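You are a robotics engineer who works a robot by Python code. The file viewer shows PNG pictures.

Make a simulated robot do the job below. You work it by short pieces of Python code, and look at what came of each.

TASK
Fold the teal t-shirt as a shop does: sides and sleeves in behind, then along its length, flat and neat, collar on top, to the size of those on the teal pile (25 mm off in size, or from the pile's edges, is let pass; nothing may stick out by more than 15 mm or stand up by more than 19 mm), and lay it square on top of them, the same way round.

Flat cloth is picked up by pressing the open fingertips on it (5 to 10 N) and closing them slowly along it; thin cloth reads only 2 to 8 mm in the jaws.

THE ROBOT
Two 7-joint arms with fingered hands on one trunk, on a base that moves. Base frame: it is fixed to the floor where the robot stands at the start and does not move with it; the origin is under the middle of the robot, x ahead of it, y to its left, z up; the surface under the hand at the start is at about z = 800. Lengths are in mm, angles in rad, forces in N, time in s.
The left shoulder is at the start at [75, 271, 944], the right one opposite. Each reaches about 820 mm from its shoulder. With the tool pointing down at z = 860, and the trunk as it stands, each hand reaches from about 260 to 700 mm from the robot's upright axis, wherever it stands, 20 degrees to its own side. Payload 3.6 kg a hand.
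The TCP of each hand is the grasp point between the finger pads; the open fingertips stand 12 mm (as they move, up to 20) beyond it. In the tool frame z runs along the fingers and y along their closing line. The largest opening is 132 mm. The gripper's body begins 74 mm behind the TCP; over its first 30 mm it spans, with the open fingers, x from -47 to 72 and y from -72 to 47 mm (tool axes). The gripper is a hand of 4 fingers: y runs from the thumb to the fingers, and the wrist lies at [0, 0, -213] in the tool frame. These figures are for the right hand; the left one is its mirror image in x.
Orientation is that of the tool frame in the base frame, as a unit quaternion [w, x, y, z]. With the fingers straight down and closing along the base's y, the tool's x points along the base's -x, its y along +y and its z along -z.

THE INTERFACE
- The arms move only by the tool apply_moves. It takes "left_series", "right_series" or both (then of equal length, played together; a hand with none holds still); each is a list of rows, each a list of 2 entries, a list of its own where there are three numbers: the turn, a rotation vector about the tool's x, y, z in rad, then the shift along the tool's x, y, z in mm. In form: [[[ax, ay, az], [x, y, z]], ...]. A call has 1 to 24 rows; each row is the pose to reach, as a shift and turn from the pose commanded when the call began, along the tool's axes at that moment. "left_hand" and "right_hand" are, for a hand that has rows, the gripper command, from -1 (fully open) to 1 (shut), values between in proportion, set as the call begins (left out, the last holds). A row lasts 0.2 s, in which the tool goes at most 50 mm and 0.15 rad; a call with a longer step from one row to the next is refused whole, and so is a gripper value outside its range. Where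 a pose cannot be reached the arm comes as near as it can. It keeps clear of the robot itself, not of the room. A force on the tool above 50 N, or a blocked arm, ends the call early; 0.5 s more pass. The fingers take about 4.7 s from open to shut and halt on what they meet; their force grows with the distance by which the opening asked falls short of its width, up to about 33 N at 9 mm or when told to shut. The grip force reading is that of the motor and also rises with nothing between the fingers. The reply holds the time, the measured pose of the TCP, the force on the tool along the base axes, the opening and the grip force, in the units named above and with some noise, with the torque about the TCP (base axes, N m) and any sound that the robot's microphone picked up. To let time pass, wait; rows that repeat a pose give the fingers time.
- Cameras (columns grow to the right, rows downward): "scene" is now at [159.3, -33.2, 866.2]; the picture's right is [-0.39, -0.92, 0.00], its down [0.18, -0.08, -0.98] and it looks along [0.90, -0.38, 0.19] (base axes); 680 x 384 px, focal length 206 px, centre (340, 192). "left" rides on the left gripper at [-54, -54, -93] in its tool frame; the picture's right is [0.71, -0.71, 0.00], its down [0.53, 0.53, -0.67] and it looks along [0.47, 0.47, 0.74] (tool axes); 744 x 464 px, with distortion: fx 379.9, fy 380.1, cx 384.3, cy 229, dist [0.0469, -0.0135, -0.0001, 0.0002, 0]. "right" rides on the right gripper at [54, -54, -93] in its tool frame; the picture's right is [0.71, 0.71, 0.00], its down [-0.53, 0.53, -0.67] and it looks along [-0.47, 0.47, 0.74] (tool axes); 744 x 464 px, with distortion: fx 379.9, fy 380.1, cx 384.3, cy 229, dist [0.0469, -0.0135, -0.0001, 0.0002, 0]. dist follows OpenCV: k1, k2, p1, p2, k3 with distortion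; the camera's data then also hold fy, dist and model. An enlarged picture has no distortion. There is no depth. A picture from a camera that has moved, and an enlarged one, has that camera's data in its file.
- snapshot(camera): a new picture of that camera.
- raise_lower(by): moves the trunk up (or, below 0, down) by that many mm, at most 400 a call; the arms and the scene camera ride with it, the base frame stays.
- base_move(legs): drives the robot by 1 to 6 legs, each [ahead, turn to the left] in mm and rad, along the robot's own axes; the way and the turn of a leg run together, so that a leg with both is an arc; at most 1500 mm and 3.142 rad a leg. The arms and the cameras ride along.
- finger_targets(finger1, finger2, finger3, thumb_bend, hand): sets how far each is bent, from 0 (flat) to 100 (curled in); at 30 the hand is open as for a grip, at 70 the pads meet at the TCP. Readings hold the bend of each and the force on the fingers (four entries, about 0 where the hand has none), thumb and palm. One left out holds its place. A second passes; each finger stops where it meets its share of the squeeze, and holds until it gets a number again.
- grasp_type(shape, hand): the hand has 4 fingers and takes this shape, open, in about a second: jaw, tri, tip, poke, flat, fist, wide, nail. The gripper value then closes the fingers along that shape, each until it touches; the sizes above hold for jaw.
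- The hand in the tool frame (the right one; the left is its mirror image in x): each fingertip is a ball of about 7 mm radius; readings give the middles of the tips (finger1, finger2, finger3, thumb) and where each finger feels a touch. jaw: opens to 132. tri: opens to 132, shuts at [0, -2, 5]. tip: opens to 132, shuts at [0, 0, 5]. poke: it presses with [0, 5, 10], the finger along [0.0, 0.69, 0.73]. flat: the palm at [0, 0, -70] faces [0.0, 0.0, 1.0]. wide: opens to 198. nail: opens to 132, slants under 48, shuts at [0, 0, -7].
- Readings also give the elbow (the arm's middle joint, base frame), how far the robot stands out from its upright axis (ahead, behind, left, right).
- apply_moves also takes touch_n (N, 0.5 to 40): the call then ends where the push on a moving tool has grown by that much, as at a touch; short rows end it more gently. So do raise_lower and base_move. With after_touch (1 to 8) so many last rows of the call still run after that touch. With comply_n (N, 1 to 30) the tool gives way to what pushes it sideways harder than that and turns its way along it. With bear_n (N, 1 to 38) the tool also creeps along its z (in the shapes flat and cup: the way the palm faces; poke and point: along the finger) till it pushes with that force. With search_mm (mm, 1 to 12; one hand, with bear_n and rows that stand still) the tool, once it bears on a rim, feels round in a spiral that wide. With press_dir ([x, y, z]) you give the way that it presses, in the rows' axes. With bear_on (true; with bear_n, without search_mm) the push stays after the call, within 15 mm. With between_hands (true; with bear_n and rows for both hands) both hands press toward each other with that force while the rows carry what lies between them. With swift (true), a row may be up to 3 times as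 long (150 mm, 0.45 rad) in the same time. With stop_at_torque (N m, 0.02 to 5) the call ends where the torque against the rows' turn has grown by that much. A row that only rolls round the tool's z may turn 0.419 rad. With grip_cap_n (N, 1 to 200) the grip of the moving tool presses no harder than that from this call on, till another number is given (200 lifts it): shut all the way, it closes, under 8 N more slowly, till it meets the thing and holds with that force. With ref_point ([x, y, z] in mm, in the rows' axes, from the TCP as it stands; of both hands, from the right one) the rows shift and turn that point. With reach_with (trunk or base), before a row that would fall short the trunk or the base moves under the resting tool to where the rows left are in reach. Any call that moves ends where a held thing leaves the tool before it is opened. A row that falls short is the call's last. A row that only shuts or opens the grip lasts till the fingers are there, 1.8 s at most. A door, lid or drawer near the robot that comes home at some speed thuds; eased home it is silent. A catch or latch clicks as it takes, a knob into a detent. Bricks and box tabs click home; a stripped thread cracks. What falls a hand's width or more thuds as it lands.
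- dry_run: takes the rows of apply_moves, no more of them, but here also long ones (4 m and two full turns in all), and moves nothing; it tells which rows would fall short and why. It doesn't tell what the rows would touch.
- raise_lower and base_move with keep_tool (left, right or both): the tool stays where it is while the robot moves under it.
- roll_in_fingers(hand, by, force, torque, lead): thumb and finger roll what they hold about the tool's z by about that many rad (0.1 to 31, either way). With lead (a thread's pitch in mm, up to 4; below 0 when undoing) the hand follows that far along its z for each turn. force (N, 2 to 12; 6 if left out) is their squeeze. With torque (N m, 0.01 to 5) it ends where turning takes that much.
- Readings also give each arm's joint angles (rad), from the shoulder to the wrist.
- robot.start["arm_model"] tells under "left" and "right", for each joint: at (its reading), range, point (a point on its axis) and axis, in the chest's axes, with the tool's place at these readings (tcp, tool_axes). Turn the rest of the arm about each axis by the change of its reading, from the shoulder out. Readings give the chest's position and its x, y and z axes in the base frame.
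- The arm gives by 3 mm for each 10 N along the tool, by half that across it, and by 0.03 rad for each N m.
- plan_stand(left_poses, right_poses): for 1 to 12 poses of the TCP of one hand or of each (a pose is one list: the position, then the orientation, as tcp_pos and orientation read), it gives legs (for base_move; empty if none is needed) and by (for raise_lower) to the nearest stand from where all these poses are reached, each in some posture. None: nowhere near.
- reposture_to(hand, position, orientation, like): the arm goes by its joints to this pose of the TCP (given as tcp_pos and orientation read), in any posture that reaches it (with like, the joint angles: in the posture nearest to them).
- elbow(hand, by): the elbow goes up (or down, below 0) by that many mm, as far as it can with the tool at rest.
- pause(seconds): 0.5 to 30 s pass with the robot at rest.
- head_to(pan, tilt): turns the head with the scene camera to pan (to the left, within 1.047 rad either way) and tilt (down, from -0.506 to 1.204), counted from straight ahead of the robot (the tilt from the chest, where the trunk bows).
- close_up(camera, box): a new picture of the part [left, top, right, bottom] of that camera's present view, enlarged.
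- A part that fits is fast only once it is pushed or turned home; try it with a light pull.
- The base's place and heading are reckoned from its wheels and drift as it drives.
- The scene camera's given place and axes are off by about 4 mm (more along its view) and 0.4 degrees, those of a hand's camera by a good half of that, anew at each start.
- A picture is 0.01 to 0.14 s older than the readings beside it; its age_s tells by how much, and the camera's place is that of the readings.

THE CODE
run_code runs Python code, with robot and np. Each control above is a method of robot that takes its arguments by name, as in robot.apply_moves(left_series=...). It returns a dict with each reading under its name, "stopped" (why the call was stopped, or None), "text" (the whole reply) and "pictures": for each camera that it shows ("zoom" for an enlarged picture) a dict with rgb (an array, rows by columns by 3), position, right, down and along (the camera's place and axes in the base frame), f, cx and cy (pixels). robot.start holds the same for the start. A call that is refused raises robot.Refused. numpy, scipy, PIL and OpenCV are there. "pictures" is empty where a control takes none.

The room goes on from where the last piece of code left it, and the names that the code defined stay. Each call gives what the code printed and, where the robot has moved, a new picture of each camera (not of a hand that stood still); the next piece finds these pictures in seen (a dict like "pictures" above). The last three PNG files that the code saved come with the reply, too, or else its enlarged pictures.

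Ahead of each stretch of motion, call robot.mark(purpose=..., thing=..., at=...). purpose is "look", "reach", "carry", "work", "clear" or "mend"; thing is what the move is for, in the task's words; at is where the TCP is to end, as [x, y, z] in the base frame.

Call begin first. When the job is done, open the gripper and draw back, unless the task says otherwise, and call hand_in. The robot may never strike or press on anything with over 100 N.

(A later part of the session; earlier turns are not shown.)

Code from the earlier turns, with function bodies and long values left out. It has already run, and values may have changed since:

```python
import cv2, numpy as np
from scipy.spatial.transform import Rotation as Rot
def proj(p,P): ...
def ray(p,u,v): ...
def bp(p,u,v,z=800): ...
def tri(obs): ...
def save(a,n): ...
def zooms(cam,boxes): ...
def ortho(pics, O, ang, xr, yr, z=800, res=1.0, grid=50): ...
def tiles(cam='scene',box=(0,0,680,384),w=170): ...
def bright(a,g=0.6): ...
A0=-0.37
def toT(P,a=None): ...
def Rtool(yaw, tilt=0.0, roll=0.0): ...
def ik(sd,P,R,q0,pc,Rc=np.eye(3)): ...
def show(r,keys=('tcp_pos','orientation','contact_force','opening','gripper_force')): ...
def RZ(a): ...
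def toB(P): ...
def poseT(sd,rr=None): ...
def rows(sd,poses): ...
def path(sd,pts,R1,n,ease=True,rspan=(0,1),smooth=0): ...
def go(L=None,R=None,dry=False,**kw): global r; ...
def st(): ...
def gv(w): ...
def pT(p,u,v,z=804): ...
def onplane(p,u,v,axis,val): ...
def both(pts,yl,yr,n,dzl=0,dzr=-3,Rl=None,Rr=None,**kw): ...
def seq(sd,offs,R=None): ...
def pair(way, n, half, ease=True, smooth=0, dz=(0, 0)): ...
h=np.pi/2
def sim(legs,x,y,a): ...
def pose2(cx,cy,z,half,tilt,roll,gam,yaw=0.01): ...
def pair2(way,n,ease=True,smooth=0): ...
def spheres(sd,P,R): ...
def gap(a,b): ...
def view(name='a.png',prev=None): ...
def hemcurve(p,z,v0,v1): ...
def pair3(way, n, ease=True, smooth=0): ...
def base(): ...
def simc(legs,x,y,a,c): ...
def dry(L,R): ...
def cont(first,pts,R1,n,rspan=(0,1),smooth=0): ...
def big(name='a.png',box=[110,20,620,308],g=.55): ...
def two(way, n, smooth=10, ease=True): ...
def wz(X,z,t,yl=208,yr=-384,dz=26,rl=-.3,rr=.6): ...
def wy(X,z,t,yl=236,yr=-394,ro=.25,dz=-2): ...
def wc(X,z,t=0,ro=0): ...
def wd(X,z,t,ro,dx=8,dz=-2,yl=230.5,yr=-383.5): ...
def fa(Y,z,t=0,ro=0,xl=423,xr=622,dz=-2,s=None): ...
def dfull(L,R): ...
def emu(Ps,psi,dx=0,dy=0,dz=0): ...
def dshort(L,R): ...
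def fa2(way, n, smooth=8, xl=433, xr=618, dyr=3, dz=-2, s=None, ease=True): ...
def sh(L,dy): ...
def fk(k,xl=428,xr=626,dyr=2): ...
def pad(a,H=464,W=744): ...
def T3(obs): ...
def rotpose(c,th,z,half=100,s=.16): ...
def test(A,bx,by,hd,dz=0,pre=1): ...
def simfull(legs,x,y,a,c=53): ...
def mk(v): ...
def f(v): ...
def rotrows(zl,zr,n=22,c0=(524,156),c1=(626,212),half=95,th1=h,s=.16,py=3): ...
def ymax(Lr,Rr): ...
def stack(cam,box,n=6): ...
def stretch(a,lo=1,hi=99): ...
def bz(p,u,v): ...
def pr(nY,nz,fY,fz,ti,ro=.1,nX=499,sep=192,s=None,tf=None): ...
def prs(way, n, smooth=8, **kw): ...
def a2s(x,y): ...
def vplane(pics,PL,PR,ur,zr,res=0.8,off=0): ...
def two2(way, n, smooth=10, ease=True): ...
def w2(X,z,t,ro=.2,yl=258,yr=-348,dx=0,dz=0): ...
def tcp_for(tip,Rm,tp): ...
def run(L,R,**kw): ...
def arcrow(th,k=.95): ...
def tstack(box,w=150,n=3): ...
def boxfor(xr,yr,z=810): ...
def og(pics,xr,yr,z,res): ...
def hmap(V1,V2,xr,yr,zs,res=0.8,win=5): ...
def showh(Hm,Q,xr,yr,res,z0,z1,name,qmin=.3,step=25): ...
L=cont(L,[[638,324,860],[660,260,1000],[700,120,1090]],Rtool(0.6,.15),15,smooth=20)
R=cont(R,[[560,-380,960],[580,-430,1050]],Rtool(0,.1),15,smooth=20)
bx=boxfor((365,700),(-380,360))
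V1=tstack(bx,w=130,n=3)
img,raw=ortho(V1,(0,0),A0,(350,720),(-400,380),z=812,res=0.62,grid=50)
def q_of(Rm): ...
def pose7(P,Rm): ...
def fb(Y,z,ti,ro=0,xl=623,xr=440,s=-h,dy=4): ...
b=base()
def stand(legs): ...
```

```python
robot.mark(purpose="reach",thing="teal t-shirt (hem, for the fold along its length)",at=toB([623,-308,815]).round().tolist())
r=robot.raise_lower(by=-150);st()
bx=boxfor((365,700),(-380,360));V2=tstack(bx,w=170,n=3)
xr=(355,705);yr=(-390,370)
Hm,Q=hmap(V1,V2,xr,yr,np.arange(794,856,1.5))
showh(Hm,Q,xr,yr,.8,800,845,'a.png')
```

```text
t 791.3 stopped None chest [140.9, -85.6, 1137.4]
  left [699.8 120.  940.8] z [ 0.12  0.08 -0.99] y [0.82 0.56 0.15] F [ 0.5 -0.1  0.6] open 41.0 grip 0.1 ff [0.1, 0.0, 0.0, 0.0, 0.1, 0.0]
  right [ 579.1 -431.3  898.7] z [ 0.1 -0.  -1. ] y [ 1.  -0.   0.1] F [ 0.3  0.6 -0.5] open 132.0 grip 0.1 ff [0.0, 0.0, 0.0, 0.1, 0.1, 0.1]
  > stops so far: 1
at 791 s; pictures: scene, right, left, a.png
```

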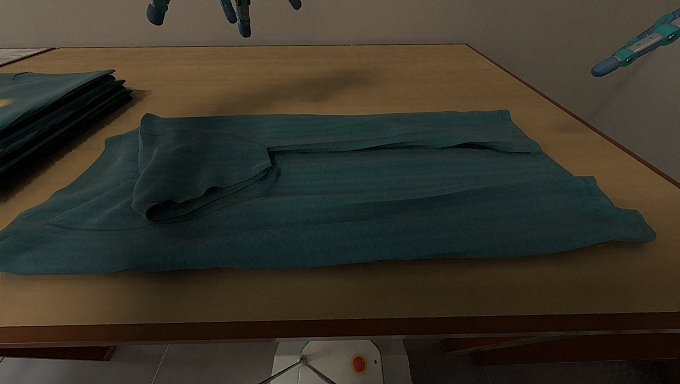

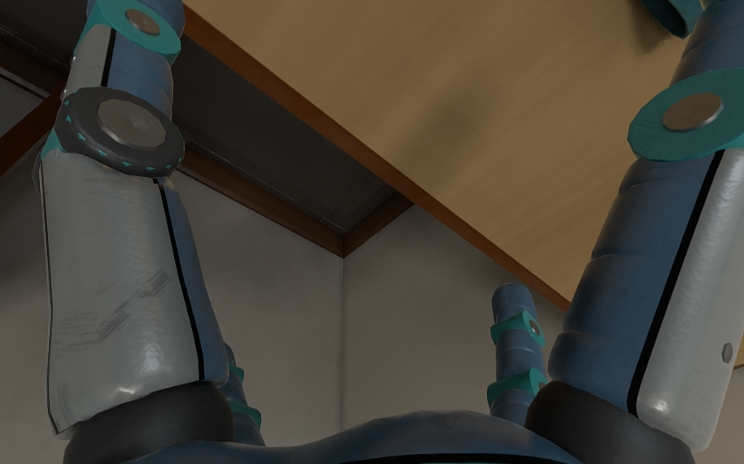

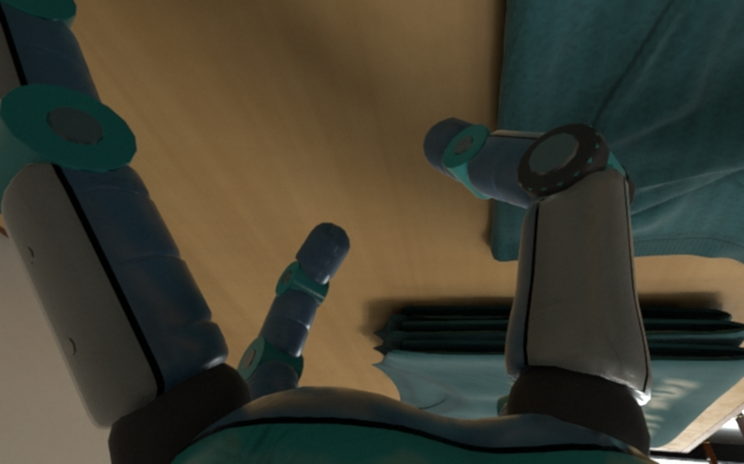

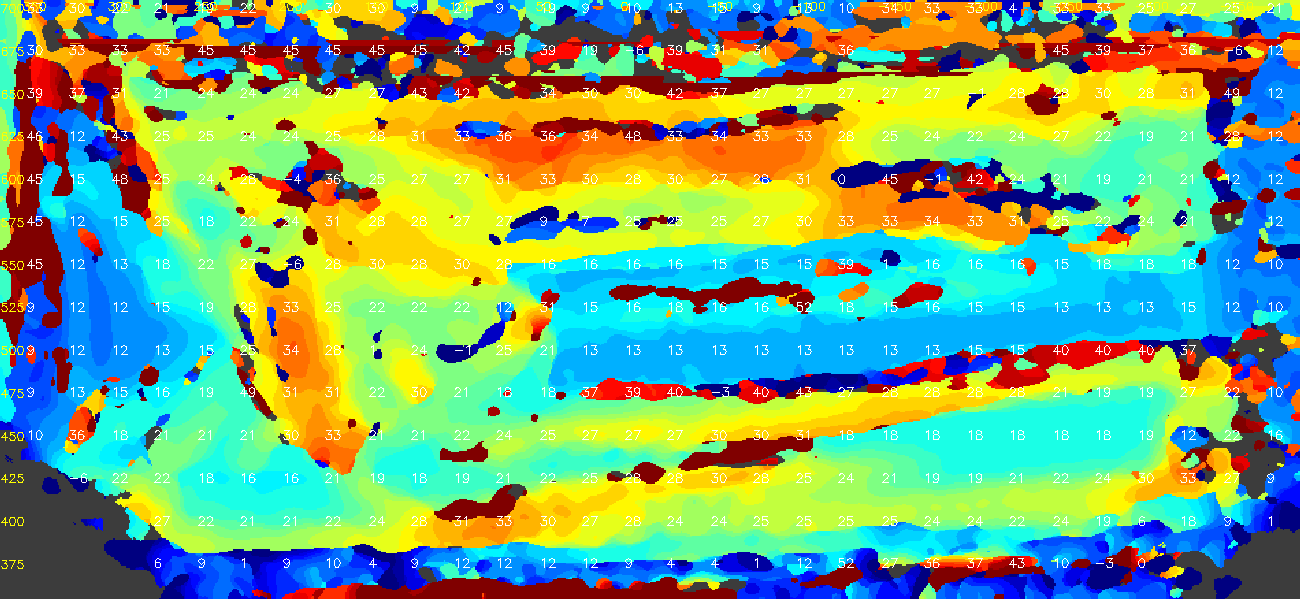

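```python
robot.mark(purpose="work",thing="teal t-shirt (pat the far side fold flat)",at=toB([630,-55,815]).round().tolist())
run(path('left',[[660,80,900],[632,50,850]],Rtool(h),16,smooth=15),None,left_hand=-1)
def pat(sd,n=13,f=9,step=3):
    S=seq(sd,[[0,0,-step*i] for i in range(1,n+1)])
    a=(S,None) if sd=='left' else (None,S)
    global r
    r=robot.apply_moves(**{sd+'_series':rows(sd,S)},touch_n=f)
    print(sd,poseT(sd)[0].round(1),toT(r[sd+'_contact_force']).round(1),r[sd+'_opening'],bool(r['stopped']))
def hop(sd,xy,z,R=None,n=5):
    P=poseT(sd)[0];S=path(sd,[[P[0],P[1],z],[xy[0],xy[1],z]],R,n,smooth=8)
    global r
    r=robot.apply_moves(**{sd+'_series':rows(sd,S)})
pat('left',14)
hop('left',(631,2),848);pat('left',13)
hop('left',(633,-47),848);pat('left',13)
run(path('left',[[633,-47,860],[690,20,950]],None,7,smooth=15),None)
bx=boxfor((365,700),(-380,360));V1=tstack(bx,w=170,n=3)
z1=big('a.png',[200,70,540,262],.5)
```

```text
t 795.0 stopped None chest [141.0, -85.7, 1137.4]
  left [632.7  49.5 849.1] z [ 0. -0. -1.] y [-0.  1. -0.] F [0.1 0.1 0.7] open 131.3 grip 0.0 ff [0.1, 0.0, 0.0, 0.0, 0.0, 0.1]
  right [ 579.9 -431.1  897.2] z [ 0.09 -0.   -1.  ] y [ 1.   -0.    0.09] F [ 0.3  0.6 -0.5] open 132.0 grip 0.0 ff [0.0, 0.0, 0.0, 0.1, 0.0, 0.0]
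  > left joints allow a turn about the tool's z of: [2.618, -3.665]
  > stops so far: 1
left [632.8  48.8 817.1] [ 0.5 -0.   2.9] 129.5 True
left [630.8   2.4 816.8] [-0.2 -0.2  2.8] 131.4 True
left [632.2 -47.1 816.7] [ 0.9 -1.2  2.9] 129.7 True
t 809.6 stopped None chest [141.1, -85.7, 1137.4]
  left [690.8  21.5 948.8] z [ 0.  0. -1.] y [-0.  1.  0.] F [0.  0.  0.2] open 132.0 grip 0.0 ff [0.0, 0.1, 0.0, 0.0, 0.0, 0.0]
  right [ 579.9 -431.1  897.1] z [ 0.09 -0.   -1.  ] y [ 1.   -0.    0.09] F [ 0.5  0.5 -0.4] open 132.0 grip 0.1 ff [0.0, 0.1, 0.0, 0.0, 0.0, 0.0]
  > left joints allow a turn about the tool's z of: [2.443, -3.491]
  > stops so far: 1
at 810 s; pictures: scene, left, a.png
```

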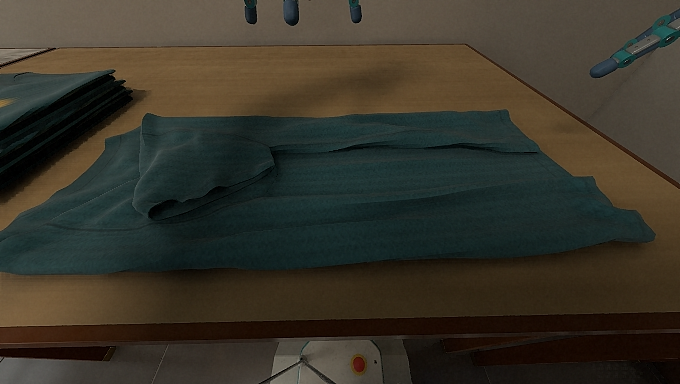

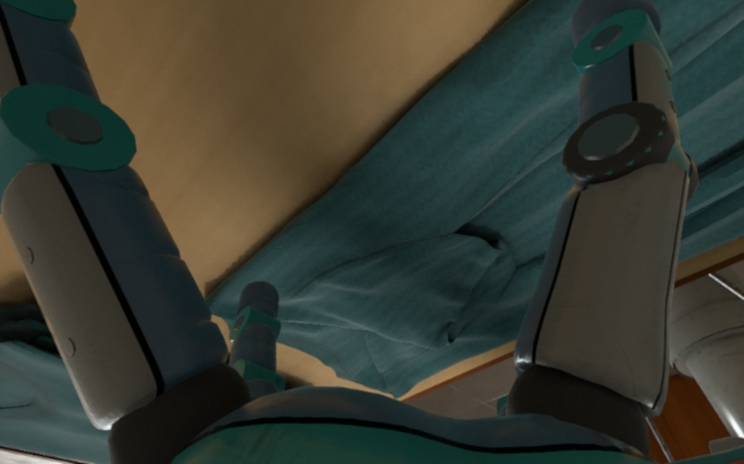

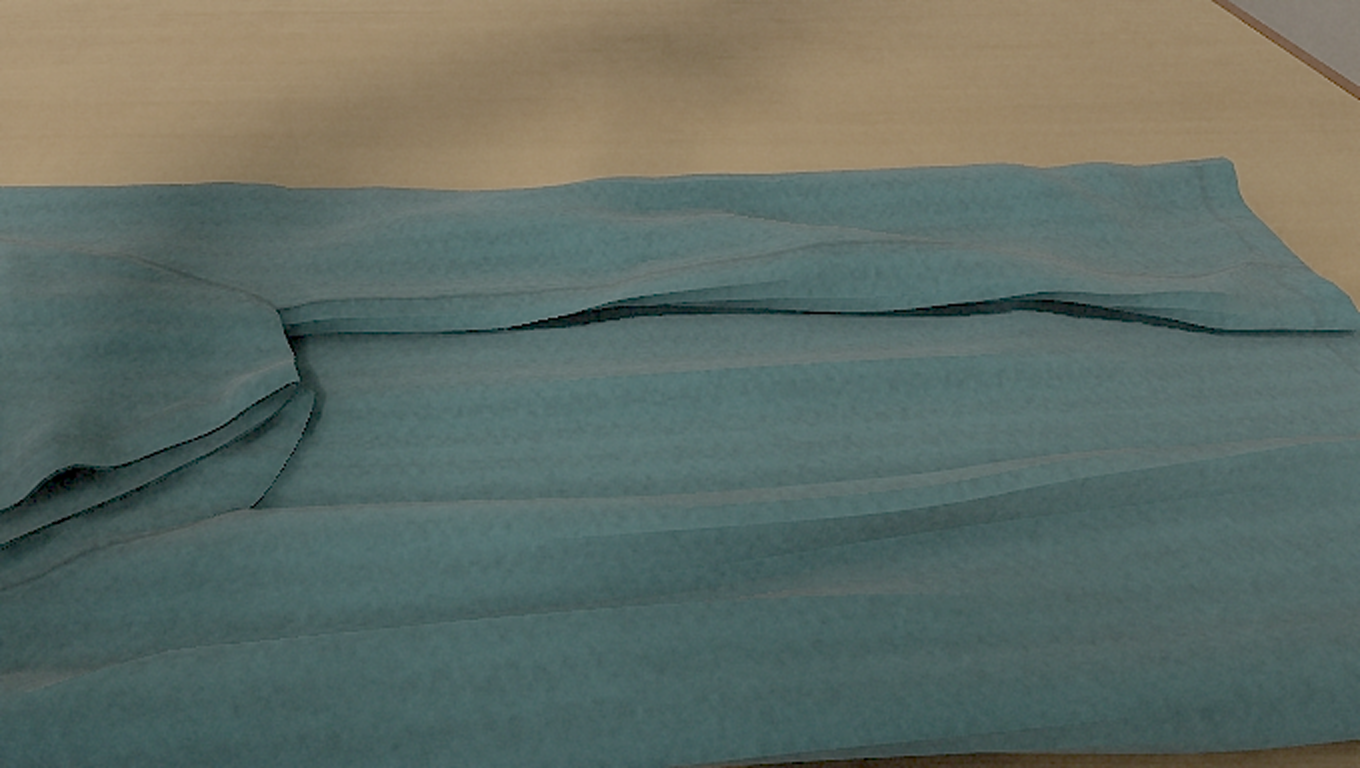

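```python
st();b=base();print(b)
robot.mark(purpose="reach",thing="teal t-shirt (hem, for the fold along its length)",at=toB([623,-308,815]).round().tolist())
def preturn(P,Rm,da):
    b=base();c=np.array([b[0]+53*np.cos(b[2]),b[1]+53*np.sin(b[2]),0]);M=RZ(-da)
    return c+M@(np.array(P,float)-c),M@Rm
da=-0.95
a=fb(-335,915,0,s=h)
pl_,pr_=preturn(*a[0],da),preturn(*a[1],da);print(pl_[0],pr_[0])
L=path('left',[pl_[0]],pl_[1],22);R=path('right',[[540,-250,940],pr_[0]],pr_[1],22,smooth=30)
print(min(gap(p,q) for p,q in zip(L,R)),dshort(L,R))
```

```text
t 809.6 stopped None chest [141.1, -85.7, 1137.4]
  left [690.8  21.5 948.8] z [ 0.  0. -1.] y [-0.  1.  0.] F [0.  0.  0.2] open 132.0 grip 0.0 ff [0.0, 0.1, 0.0, 0.0, 0.0, 0.0]
  right [ 579.9 -431.1  897.1] z [ 0.09 -0.   -1.  ] y [ 1.   -0.    0.09] F [ 0.5  0.5 -0.4] open 132.0 grip 0.1 ff [0.0, 0.1, 0.0, 0.0, 0.0, 0.0]
  > left joints allow a turn about the tool's z of: [2.443, -3.491]
  > stops so far: 1
(np.float64(152.1), np.float64(-29.2), -0.003)
[693.54472979 135.10806476 915.        ] [593.60404846 -18.40043733 915.        ]
20.3 every row is in reach
at 810 s; pictures: scene
```

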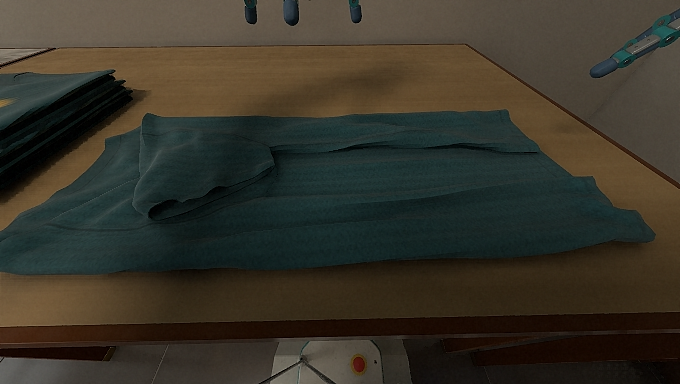

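```python
import inspect
print(st())
print(base())
print(len(L),len(R),da)
p=robot.snapshot(camera='scene')
from PIL import Image
Image.fromarray(p['pictures']['scene']['rgb']).resize((1360,768)).save('s.png')
```

```text
t 809.6 stopped None chest [141.1, -85.7, 1137.4]
  left [690.8  21.5 948.8] z [ 0.  0. -1.] y [-0.  1.  0.] F [0.  0.  0.2] open 132.0 grip 0.0 ff [0.0, 0.1, 0.0, 0.0, 0.0, 0.0]
  right [ 579.9 -431.1  897.1] z [ 0.09 -0.   -1.  ] y [ 1.   -0.    0.09] F [ 0.5  0.5 -0.4] open 132.0 grip 0.1 ff [0.0, 0.1, 0.0, 0.0, 0.0, 0.0]
  > left joints allow a turn about the tool's z of: [2.443, -3.491]
  > stops so far: 1
None
(np.float64(152.1), np.float64(-29.2), -0.003)
22 22 -0.95
at 810 s; pictures: s.png
```

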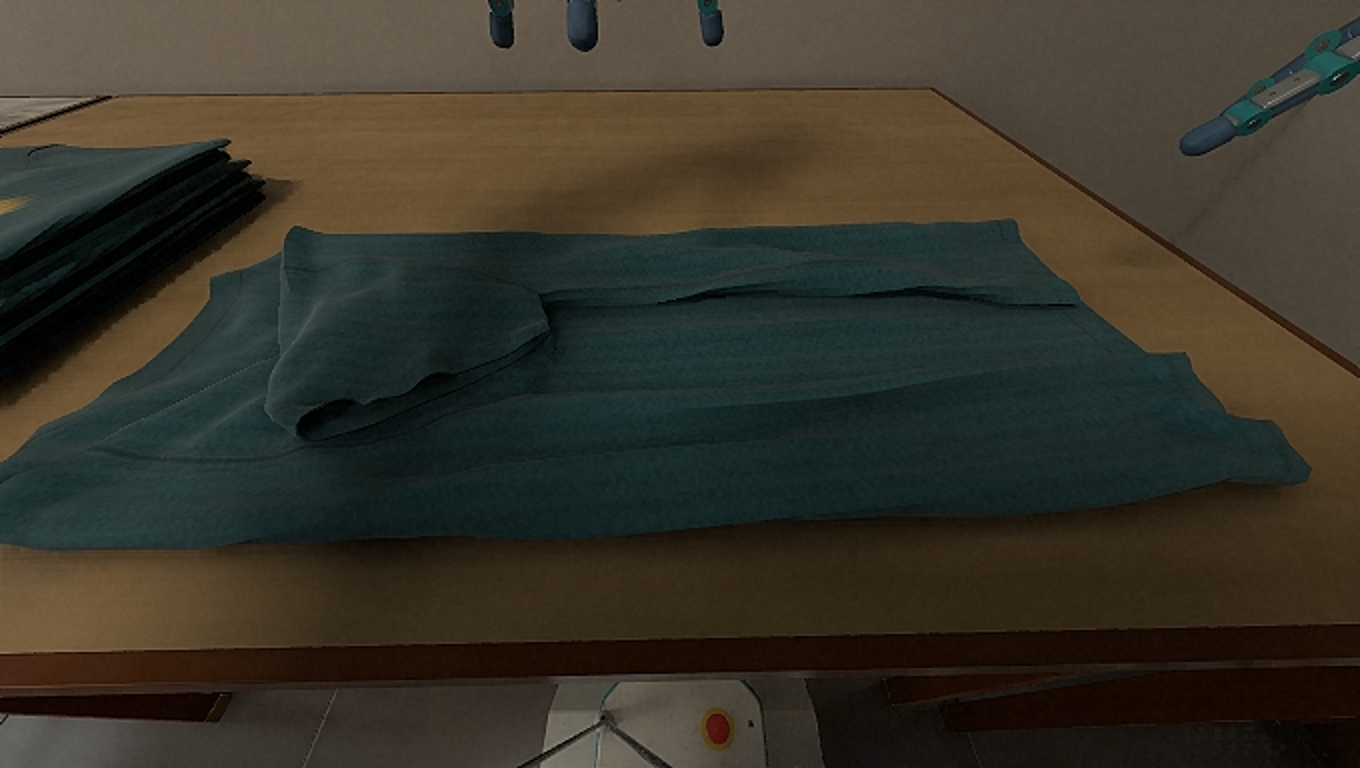

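```python
print(L[-1][0].round(),R[-1][0].round())
print([ (l[0].round().tolist(), q[0].round().tolist()) for l,q in zip(L[::3],R[::3])])
print(simfull([[0,da]],*base()))
```

```text
[694. 135. 915.] [594. -18. 915.]
[([691.0, 23.0, 948.0], [578.0, -424.0, 899.0]), ([691.0, 39.0, 944.0], [566.0, -370.0, 912.0]), ([692.0, 56.0, 939.0], [553.0, -309.0, 926.0]), ([692.0, 73.0, 934.0], [544.0, -247.0, 937.0]), ([692.0, 90.0, 929.0], [555.0, -185.0, 933.0]), ([693.0, 107.0, 923.0], [570.0, -122.0, 926.0]), ([693.0, 124.0, 918.0], [584.0, -60.0, 919.0]), ([694.0, 135.0, 915.0], [594.0, -18.0, 915.0])]
[[ 1.52112587e+02 -2.81930938e+01 -2.20000000e-02]
 [ 1.52144302e+02 -2.71866085e+01 -4.10000000e-02]
 [ 1.52195133e+02 -2.61809074e+01 -6.00000000e-02]
 [ 1.52265062e+02 -2.51763536e+01 -7.90000000e-02]
 [ 1.52354064e+02 -2.41733096e+01 -9.80000000e-02]
 [ 1.52462106e+02 -2.31721377e+01 -1.17000000e-01]
 [ 1.52589150e+02 -2.21731991e+01 -1.36000000e-01]
 [ 1.52735150e+02 -2.11768545e+01 -1.55000000e-01]
 [ 1.52900053e+02 -2.01834636e+01 -1.74000000e-01]
 [ 1.53083800e+02 -1.91933849e+01 -1.93000000e-01]
 [ 1.53286323e+02 -1.82069760e+01 -2.12000000e-01]
 [ 1.53507551e+02 -1.72245927e+01 -2.31000000e-01]
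 [ 1.53747403e+02 -1.62465899e+01 -2.50000000e-01]
 [ 1.54005793e+02 -1.52733205e+01 -2.69000000e-01]
 [ 1.54282627e+02 -1.43051359e+01 -2.88000000e-01]
 [ 1.54577805e+02 -1.33423856e+01 -3.07000000e-01]
 [ 1.54891221e+02 -1.23854171e+01 -3.26000000e-01]
 [ 1.55222763e+02 -1.14345759e+01 -3.45000000e-01]
 [ 1.55572309e+02 -1.04902052e+01 -3.64000000e-01]
 [ 1.55939734e+02 -9.55264589e+00 -3.83000000e-01]
 [ 1.56324905e+02 -8.62223650e+00 -4.02000000e-01]
 [ 1.56727683e+02 -7.69931285e+00 -4.21000000e-01]
 [ 1.57147923e+02 -6.78420811e+00 -4.40000000e-01]
 [ 1.57585474e+02 -5.87725263e+00 -4.59000000e-01]
 [ 1.58040176e+02 -4.97877381e+00 -4.78000000e-01]
 [ 1.58511866e+02 -4.08909598e+00 -4.97000000e-01]
 [ 1.59000375e+02 -3.20854031e+00 -5.16000000e-01]
 [ 1.59505524e+02 -2.33742467e+00 -5.35000000e-01]
 [ 1.60027133e+02 -1.47606353e+00 -5.54000000e-01]
 [ 1.60565012e+02 -6.24767826e-01 -5.73000000e-01]
 [ 1.61118968e+02  2.16155132e-01 -5.92000000e-01]
 [ 1.61688800e+02  1.04640178e+00 -6.11000000e-01]
 [ 1.62274304e+02  1.86567241e+00 -6.30000000e-01]
 [ 1.62875266e+02  2.67367127e+00 -6.49000000e-01]
 [ 1.63491472e+02  3.47010669e+00 -6.68000000e-01]
 [ 1.64122697e+02  4.25469115e+00 -6.87000000e-01]
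 [ 1.64768715e+02  5.02714144e+00 -7.06000000e-01]
 [ 1.65429292e+02  5.78717870e+00 -7.25000000e-01]
 [ 1.66104190e+02  6.53452857e+00 -7.44000000e-01]
 [ 1.66793164e+02  7.26892127e+00 -7.63000000e-01]
 [ 1.67495967e+02  7.99009169e+00 -7.82000000e-01]
 [ 1.68212344e+02  8.69777950e+00 -8.01000000e-01]
 [ 1.68942038e+02  9.39172921e+00 -8.20000000e-01]
 [ 1.69684783e+02  1.00716903e+01 -8.39000000e-01]
 [ 1.70440314e+02  1.07374174e+01 -8.58000000e-01]
 [ 1.71208356e+02  1.13886701e+01 -8.77000000e-01]
 [ 1.71988632e+02  1.20252134e+01 -8.96000000e-01]
 [ 1.72780861e+02  1.26468173e+01 -9.15000000e-01]
 [ 1.73584757e+02  1.32532577e+01 -9.34000000e-01]
 [ 1.74400029e+02  1.38443155e+01 -9.53000000e-01]]
at 810 s; pictures: none, as the robot has not moved
```

```python
robot.mark(purpose='reach',thing='teal t-shirt (hem)',at=toB([530,-335,915]).round().tolist())
run(L,R,left_hand=gv(46),right_hand=gv(46))
r=robot.base_move(legs=[[0,da]]);st();print(base())
robot.head_to(pan=0.2,tilt=0.85)
```

```text
t 814.4 stopped None chest [141.2, -85.8, 1137.4]
  left [693.8 135.  915.5] z [-0. -0. -1.] y [-0.91  0.41 -0.  ] F [ 0.1 -0.2  0. ] open 45.5 grip 0.0 ff [0.1, 0.1, 0.1, 0.0, 0.0, 0.0]
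  right [593.5 -18.5 914.7] z [ 0.01 -0.   -1.  ] y [-0.91  0.41 -0.01] F [ 0.4  0.3 -0.4] open 45.0 grip 0.0 ff [0.1, 0.0, 0.1, 0.0, 0.1, 0.0]
  > left joints allow a turn about the tool's z of: [3.491, -2.443]
  > right joints allow a turn about the tool's z of: [4.363, -1.571]
  > stops so far: 1
t 817.5 stopped None chest [181.0, -80.3, 1137.4]
  left [ 642.1 -343.2  915.3] z [-0. -0. -1.] y [-0.2   0.98 -0.  ] F [-0.2 -0.1 -0.1] open 45.5 grip 0.1 ff [0.1, 0.1, 0.0, 0.1, 0.0, 0.0]
  right [ 458.3 -352.2  914.7] z [ 0. -0. -1.] y [-0.2   0.98 -0.  ] F [ 0.5 -0.1 -0.5] open 45.0 grip 0.2 ff [0.0, 0.0, 0.0, 0.1, 0.0, 0.1]
  > stops so far: 1
(np.float64(191.8), np.float64(-4.8), -0.95)
at 819 s; pictures: scene, right, left
```

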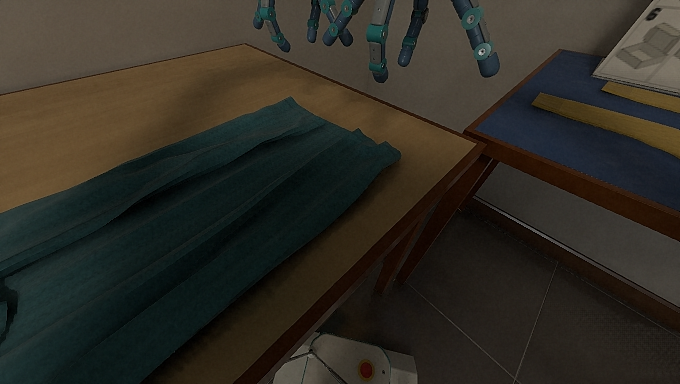

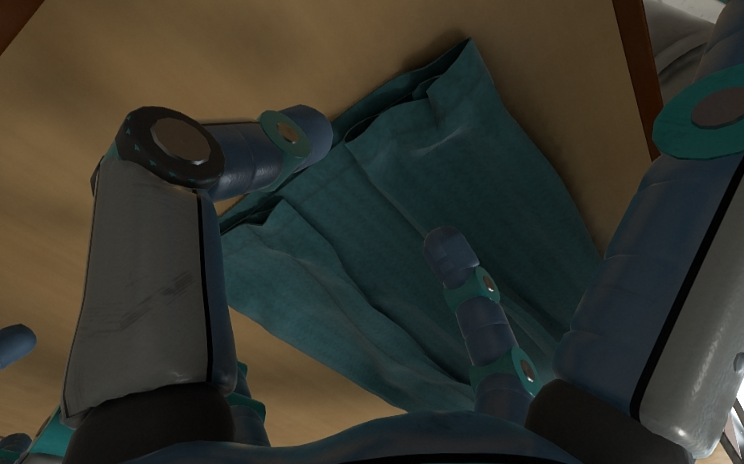

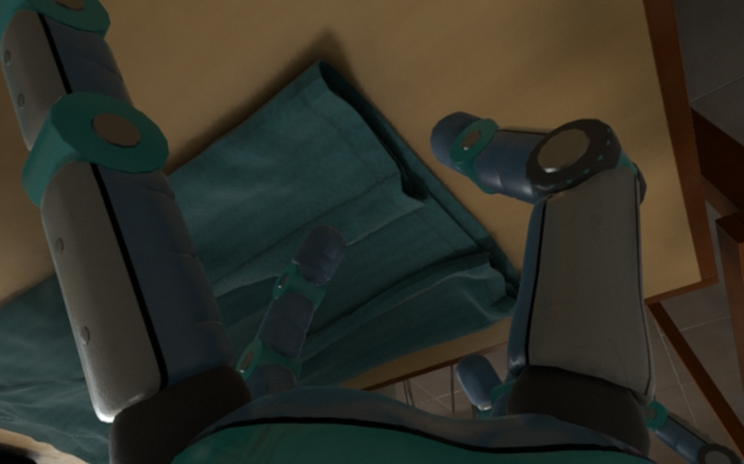

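```python
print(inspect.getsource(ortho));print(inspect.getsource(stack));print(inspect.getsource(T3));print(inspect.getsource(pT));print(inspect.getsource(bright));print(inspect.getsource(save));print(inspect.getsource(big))
xr=(360,720);yr=(-420,-160)
ims=[ortho([seen[c]],(0,0),A0,xr,yr,808,.6,True) for c in ['left','right','scene']]
print(type(ims[0]))
```

```text
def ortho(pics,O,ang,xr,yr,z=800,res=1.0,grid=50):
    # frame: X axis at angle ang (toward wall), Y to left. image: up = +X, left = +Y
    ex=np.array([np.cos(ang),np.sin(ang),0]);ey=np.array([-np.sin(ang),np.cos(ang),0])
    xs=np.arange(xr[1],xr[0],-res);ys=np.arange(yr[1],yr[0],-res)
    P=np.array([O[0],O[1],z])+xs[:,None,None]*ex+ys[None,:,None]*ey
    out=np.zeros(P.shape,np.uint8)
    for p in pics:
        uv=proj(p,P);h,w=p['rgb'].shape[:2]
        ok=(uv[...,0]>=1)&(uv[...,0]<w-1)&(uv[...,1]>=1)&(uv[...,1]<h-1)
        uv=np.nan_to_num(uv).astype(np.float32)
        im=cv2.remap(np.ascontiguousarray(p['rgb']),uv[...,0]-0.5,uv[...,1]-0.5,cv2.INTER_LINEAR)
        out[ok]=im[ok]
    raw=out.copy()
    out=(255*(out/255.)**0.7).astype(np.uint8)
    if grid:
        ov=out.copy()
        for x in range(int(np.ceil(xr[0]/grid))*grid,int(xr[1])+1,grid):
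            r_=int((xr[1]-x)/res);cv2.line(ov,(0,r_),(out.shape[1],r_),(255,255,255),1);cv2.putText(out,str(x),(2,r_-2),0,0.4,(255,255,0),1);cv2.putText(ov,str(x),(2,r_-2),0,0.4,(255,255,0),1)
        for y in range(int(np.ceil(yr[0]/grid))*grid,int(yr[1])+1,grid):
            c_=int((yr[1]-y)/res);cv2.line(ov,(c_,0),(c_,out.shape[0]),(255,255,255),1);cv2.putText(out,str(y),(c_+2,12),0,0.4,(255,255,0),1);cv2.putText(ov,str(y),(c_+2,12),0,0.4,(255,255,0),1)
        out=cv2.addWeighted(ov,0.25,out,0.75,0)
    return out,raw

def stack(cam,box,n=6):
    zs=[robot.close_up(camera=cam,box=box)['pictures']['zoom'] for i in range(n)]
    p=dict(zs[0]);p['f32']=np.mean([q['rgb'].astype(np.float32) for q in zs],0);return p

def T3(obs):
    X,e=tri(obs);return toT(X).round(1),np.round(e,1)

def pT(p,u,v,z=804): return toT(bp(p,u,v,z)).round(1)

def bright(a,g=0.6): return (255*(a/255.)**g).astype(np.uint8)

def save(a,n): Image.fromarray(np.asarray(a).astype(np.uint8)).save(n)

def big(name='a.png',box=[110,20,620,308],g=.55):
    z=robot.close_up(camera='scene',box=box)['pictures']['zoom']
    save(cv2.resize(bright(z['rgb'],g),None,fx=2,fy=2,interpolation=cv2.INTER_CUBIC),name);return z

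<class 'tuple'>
at 819 s; pictures: none, as the robot has not moved
```

```python
ims=[ortho([seen[c]],(0,0),A0,xr,yr,808,.6,50)[0] for c in ['left','right','scene']]
save(np.hstack(ims),'a.png')
pl=seen['left'];pr=seen['right']
print('far corner',pT(pl,320,60,815),pT(pl,320,60,825))
print('near corner',pT(pr,472,39,815),pT(pr,472,39,825))
print(T3([(pl,(402,192)),(pr,(278,199))]))
print(T3([(pl,(492,268)),(pr,(347,141))]))
```

```text
far corner [ 671.1 -323.9  815. ] [ 673.  -327.1  825. ]
near corner [ 411.9 -348.7  815. ] [ 412.2 -352.2  825. ]
Traceback (most recent call last):
  File "code248", line 6, in <module>
    print(T3([(pl,(402,192)),(pr,(278,199))]))
          ~~^^^^^^^^^^^^^^^^^^^^^^^^^^^^^^^^^
  File "code133", line 2, in T3
    X,e=tri(obs);return toT(X).round(1),np.round(e,1)
        ~~~^^^^^
  File "code3", line 26, in tri
    for p,u,v in obs:
        ^^^^^
ValueError: not enough values to unpack (expected 3, got 2)
at 819 s; pictures: a.png
```

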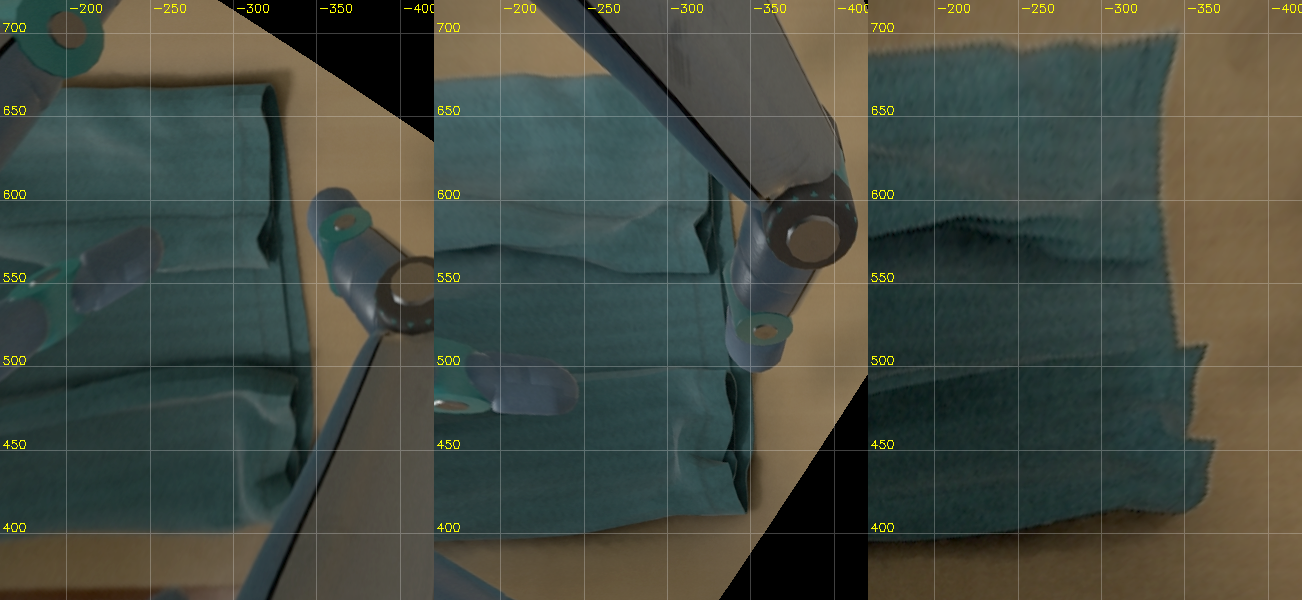

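```python
robot.mark(purpose='reach',thing='teal t-shirt (hem)',at=toB([538,-310,815]).round().tolist())
Ry=Rtool(h+.26)
L=path('left',[[630,-304,870],[629,-301,838]],Ry,8,smooth=10)
R=path('right',[[447,-322,870],[446,-320,838]],Ry,8,smooth=10)
print(min(gap(p,q) for p,q in zip(L,R)))
run(L,R)
go(seq('left',[[0,0,-3*i] for i in range(1,10)]),seq('right',[[0,0,-3*i] for i in range(1,10)]),touch_n=4)
print(r['left_fingertips'],r['right_fingertips'])
```

```text
20.2
t 820.8 stopped None chest [181.3, -80.4, 1137.4]
  left [ 628.7 -301.1  837.9] z [-0.01  0.   -1.  ] y [-0.25  0.97  0.  ] F [-0.  -0.2 -0.1] open 45.5 grip 0.1 ff [0.0, 0.1, 0.0, 0.0, 0.1, 0.1]
  right [ 446.3 -320.3  837.7] z [-0.01  0.   -1.  ] y [-0.26  0.97  0.  ] F [ 0.8 -0.  -0.3] open 45.0 grip 0.1 ff [0.0, 0.0, 0.0, 0.1, 0.1, 0.0]
  > left joints allow a turn about the tool's z of: [3.665, -2.618]
  > right joints allow a turn about the tool's z of: [4.538, -1.745]
  > stops so far: 1
t 823.1 stopped stopped in row 9 (left hand): the force on the tool changed by as much as was asked; the commanded pose now lies on the row's line, as far along as the tool got chest [181.3, -80.2, 1137.4]
  left [ 629.  -300.8  818.2] z [-0.    0.01 -1.  ] y [-0.25  0.97  0.01] F [ 0.  -0.1  1.5] open 45.5 grip 0.0 ff [0.0, 0.0, 0.0, 0.0, 0.1, 0.0]
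  right [ 446.1 -320.5  817.2] z [-0.01  0.   -1.  ] y [-0.26  0.97  0.  ] F [ 0.8 -0.  -0.3] open 45.1 grip 0.1 ff [0.0, 0.0, 0.0, 0.0, 0.0, 0.0]
  > left joints allow a turn about the tool's z of: [3.665, -2.618]
  > right joints allow a turn about the tool's z of: [4.712, -1.745]
  > stops so far: 1
  > stopped in row 9 (left hand): the force on the tool changed by as much as was asked; the commanded pose now lies on the row's line, as far along as the tool got
[[-94.0, 0.1, -8.1], [-0.2, 28.6, 4.9], [93.2, -0.4, -7.0], [0.1, -29.6, 5.4]] [[95.7, 0.4, -10.2], [0.2, 28.9, 5.2], [-95.9, 0.4, -9.1], [0.5, -28.1, 5.2]]
at 823 s; pictures: scene, right, left
```

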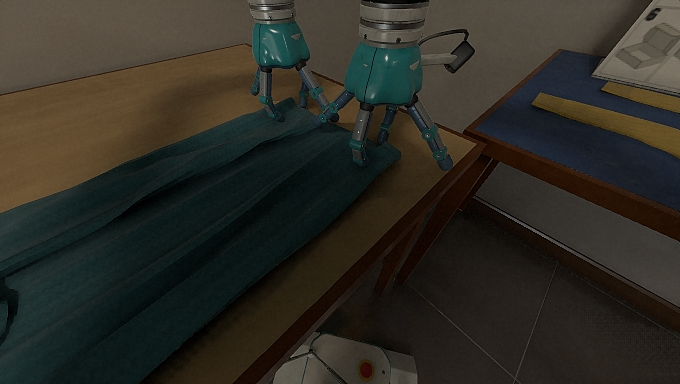

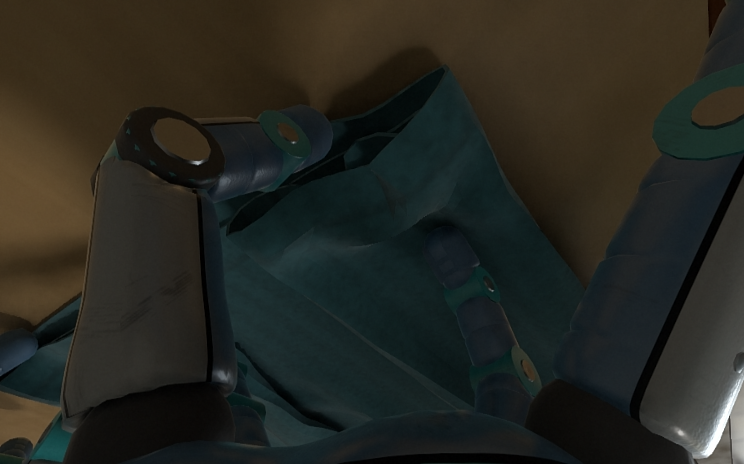

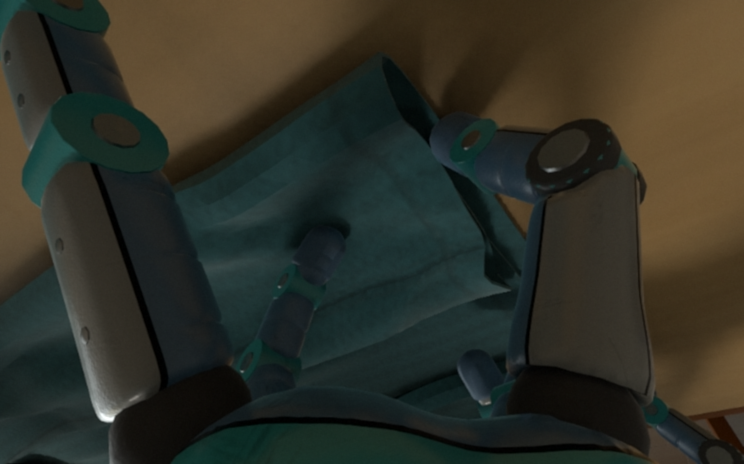

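```python
go(seq('left',[[0,0,0]]*11),seq('right',[[0,0,0]]*11),left_hand=1,right_hand=1,bear_n=7.5)
robot.mark(purpose='work',thing='teal t-shirt (fold along its length)',at=toB([517,300,840]).round().tolist())
PL,RL=poseT('left');PR,RR=poseT('right')
L=path('left',[PL+[0,2,20],PL+[-1,12,75]],None,7);R=path('right',[PR+[0,2,20],PR+[-1,14,75]],None,7)
run(L,R)
```

```text
t 827.5 stopped None chest [181.0, -79.0, 1137.3]
  left [ 628.3 -301.1  812.9] z [-0.01  0.   -1.  ] y [-0.25  0.97  0.  ] F [0.6 2.  9.4] open 14.3 grip 32.9 ff [0.1, 0.0, 0.0, 0.0, 0.0, 0.1]
  right [ 446.8 -319.3  811.3] z [-0.  0. -1.] y [-0.26  0.97  0.  ] F [0.8 0.4 7. ] open 6.9 grip 33.0 ff [0.1, 0.0, 0.0, 0.1, 0.0, 0.0]
  > left joints allow a turn about the tool's z of: [3.665, -2.793]
  > right joints allow a turn about the tool's z of: [4.712, -1.571]
  > stops so far: 1
t 829.5 stopped None chest [181.4, -80.5, 1137.2]
  left [ 628.2 -288.8  884.4] z [-0.  0. -1.] y [-0.25  0.97  0.  ] F [-0.3  0.1 -0.2] open 14.1 grip 33.3 ff [0.1, 0.0, 0.0, 0.0, 0.1, 0.0]
  right [ 445.  -305.6  882.2] z [-0.01  0.   -1.  ] y [-0.25  0.97  0.  ] F [ 0.6  0.  -0.9] open 6.9 grip 33.0 ff [0.1, 0.0, 0.0, 0.0, 0.0, 0.1]
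  > left joints allow a turn about the tool's z of: [3.665, -2.269]
  > right joints allow a turn about the tool's z of: [4.363, -1.745]
  > stops so far: 1
at 830 s; pictures: scene, right, left
```

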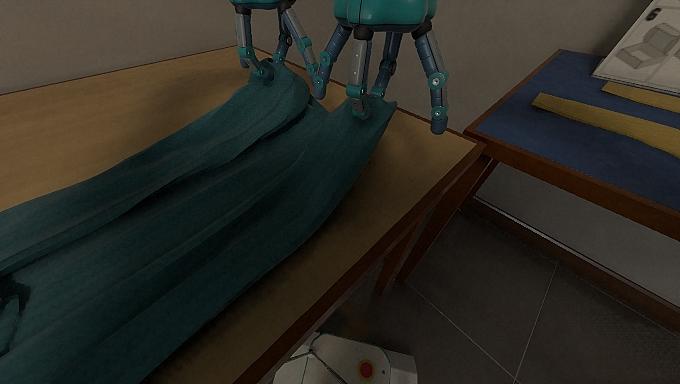

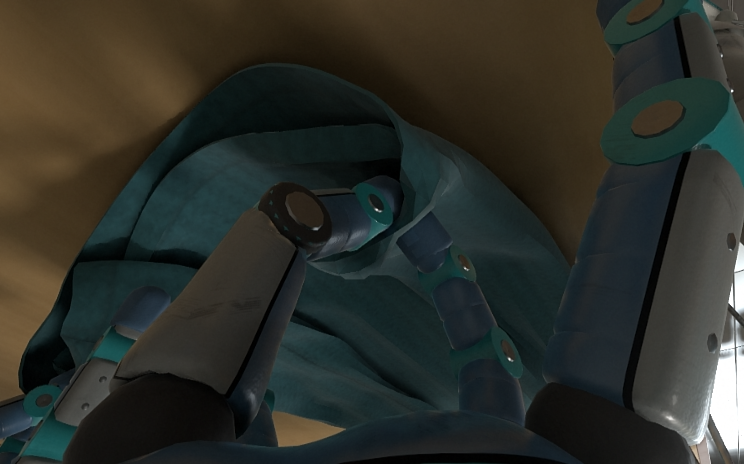

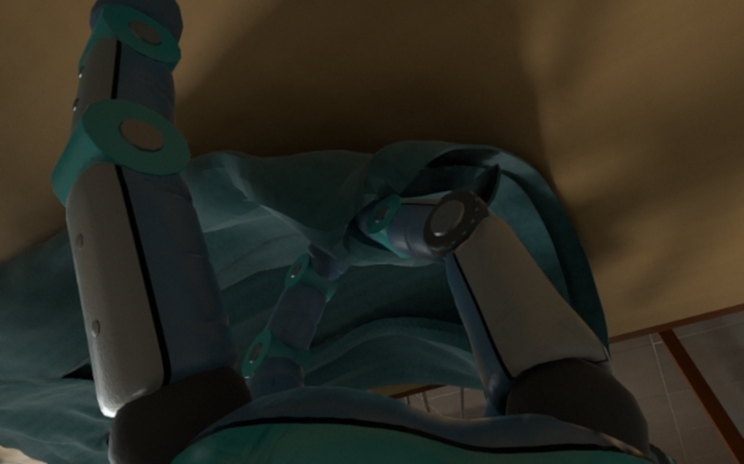

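```python
a=stack('left',[170,110,640,400],4);b=stack('right',[20,40,600,420],4)
save(bright(np.clip(a['f32']*1.6,0,255),.6),'a.png');save(bright(np.clip(b['f32']*1.6,0,255),.6),'b.png')
c=stack('scene',[200,30,440,190],5);save(cv2.resize(bright(np.clip(c['f32']*1.6,0,255),.6),None,fx=1.6,fy=1.6),'c.png')
```

```text
at 830 s; pictures: a.png, b.png, c.png
```

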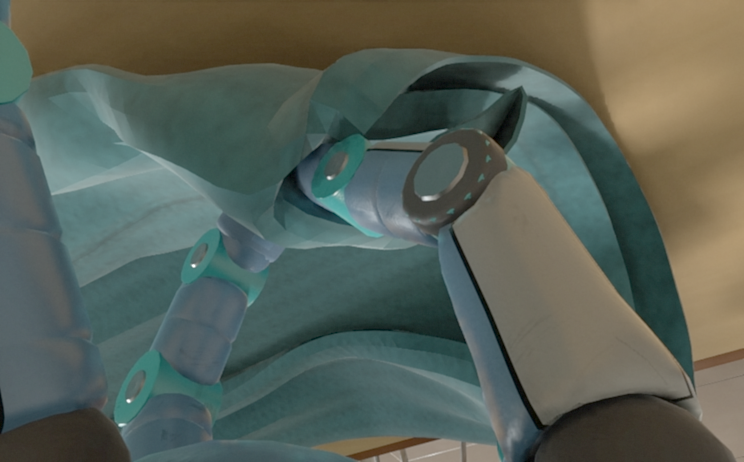

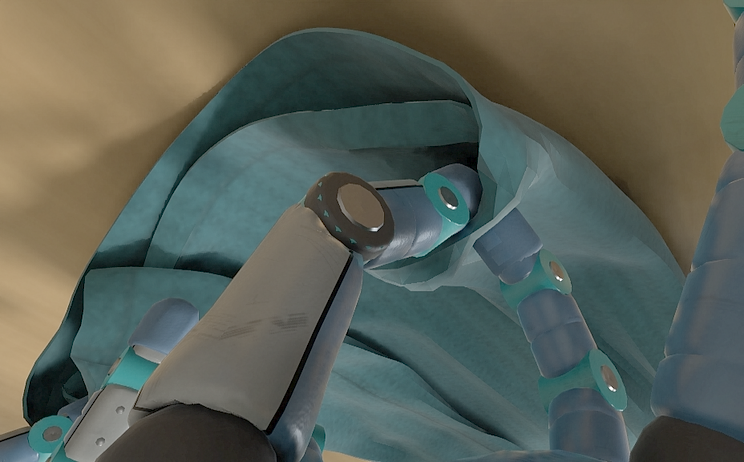

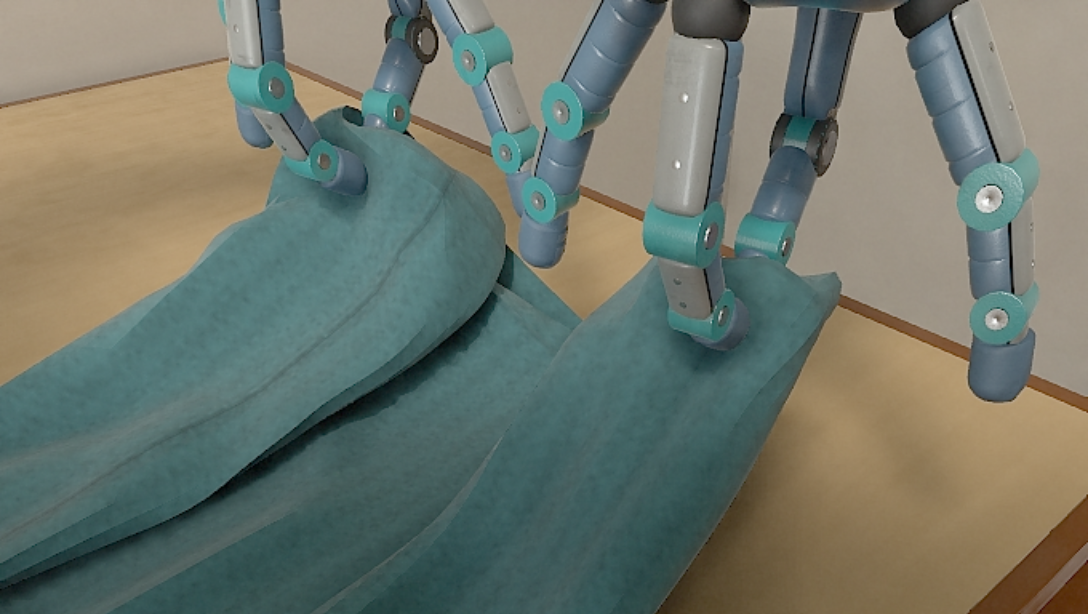

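```python
robot.mark(purpose='mend',thing='teal t-shirt (lay the hem back, only the flaps were caught)',at=toB([538,-315,826]).round().tolist())
Rt=Rot.from_rotvec([.3,0,0]).as_matrix()@Ry
L=path('left',[[629,-298,850],[629,-304,828]],Rt,7,smooth=8);R=path('right',[[446,-317,848],[446,-323,826]],Rt,7,smooth=8)
run(L,R)
L=seq('left',[[0,0,0],[0,-1,0],[0,-4,0],[0,-9,0],[0,-16,0],[0,-25,0],[0,-35,0],[0,-45,1]])
R=seq('right',[[0,0,0],[0,-1,0],[0,-4,0],[0,-9,0],[0,-16,0],[0,-25,0],[0,-35,0],[0,-45,1]])
L=cont(L,[[630,-356,845],[629,-330,880]],Ry,7,smooth=10);R=cont(R,[[447,-375,843],[446,-349,880]],Ry,7,smooth=10)
run(L,R,left_hand=gv(48),right_hand=gv(48))
```

```text
t 831.6 stopped None chest [181.5, -80.5, 1137.2]
  left [ 628.4 -304.5  827.8] z [-0.    0.29 -0.96] y [-0.26  0.92  0.28] F [0.4 0.5 0.2] open 13.9 grip 32.4 ff [0.1, 0.0, 0.0, 0.0, 0.1, 0.0]
  right [ 446.7 -322.8  826.2] z [ 0.    0.29 -0.96] y [-0.26  0.92  0.28] F [ 0.1 -0.3 -1.3] open 6.9 grip 33.0 ff [0.1, 0.0, 0.0, 0.0, 0.0, 0.0]
  > left joints allow a turn about the tool's z of: [3.491, -2.443]
  > right joints allow a turn about the tool's z of: [4.712, -1.396]
  > stops so far: 1
t 835.7 stopped None chest [181.3, -80.7, 1137.2]
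  left [ 629.1 -329.9  880.2] z [ 0. -0. -1.] y [-0.26  0.97 -0.  ] F [ 0.2 -0.3 -0.1] open 46.9 grip 0.0 ff [0.1, 0.0, 0.1, 0.0, 0.0, 0.0]
  right [ 446.1 -349.6  879.6] z [ 0. -0. -1.] y [-0.26  0.97 -0.  ] F [ 0.5 -0.  -0.6] open 49.0 grip 0.1 ff [0.1, 0.0, 0.1, 0.0, 0.0, 0.0]
  > left joints allow a turn about the tool's z of: [3.491, -2.618]
  > right joints allow a turn about the tool's z of: [4.538, -1.571]
  > stops so far: 1
at 836 s; pictures: scene, right, left
```

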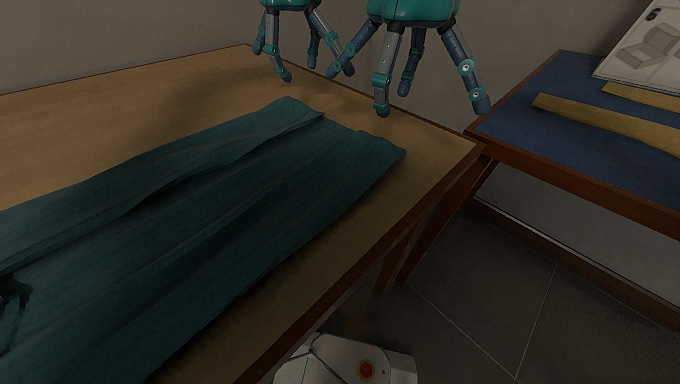

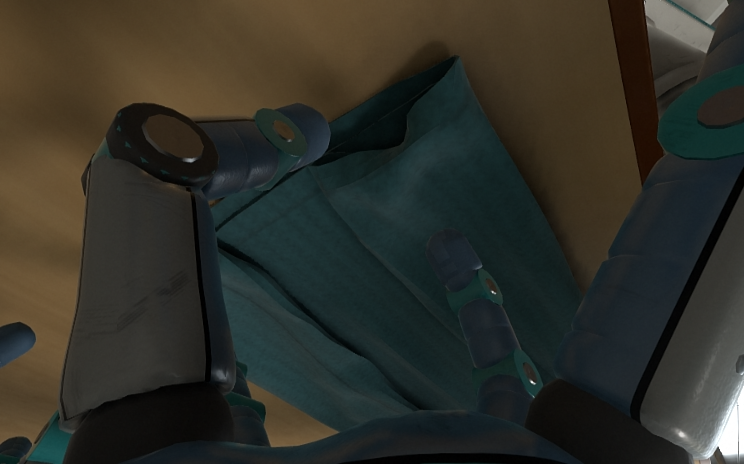

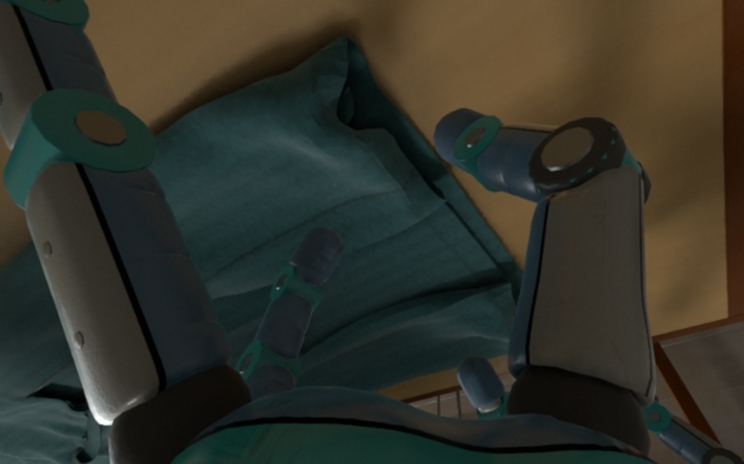

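```python
xr=(360,720);yr=(-420,-160)
ims=[ortho([seen[c]],(0,0),A0,xr,yr,810,.6,50)[0] for c in ['left','right','scene']]
save(np.hstack(ims),'a.png')
a=stack('left',[170,20,560,330],4);b=stack('right',[190,30,600,330],4)
save(np.vstack([bright(np.clip(a['f32']*1.6,0,255),.6)[:,:580],bright(np.clip(b['f32']*1.6,0,255),.6)[:,:580]]),'b.png')
```

```text
at 836 s; pictures: a.png, b.png
```

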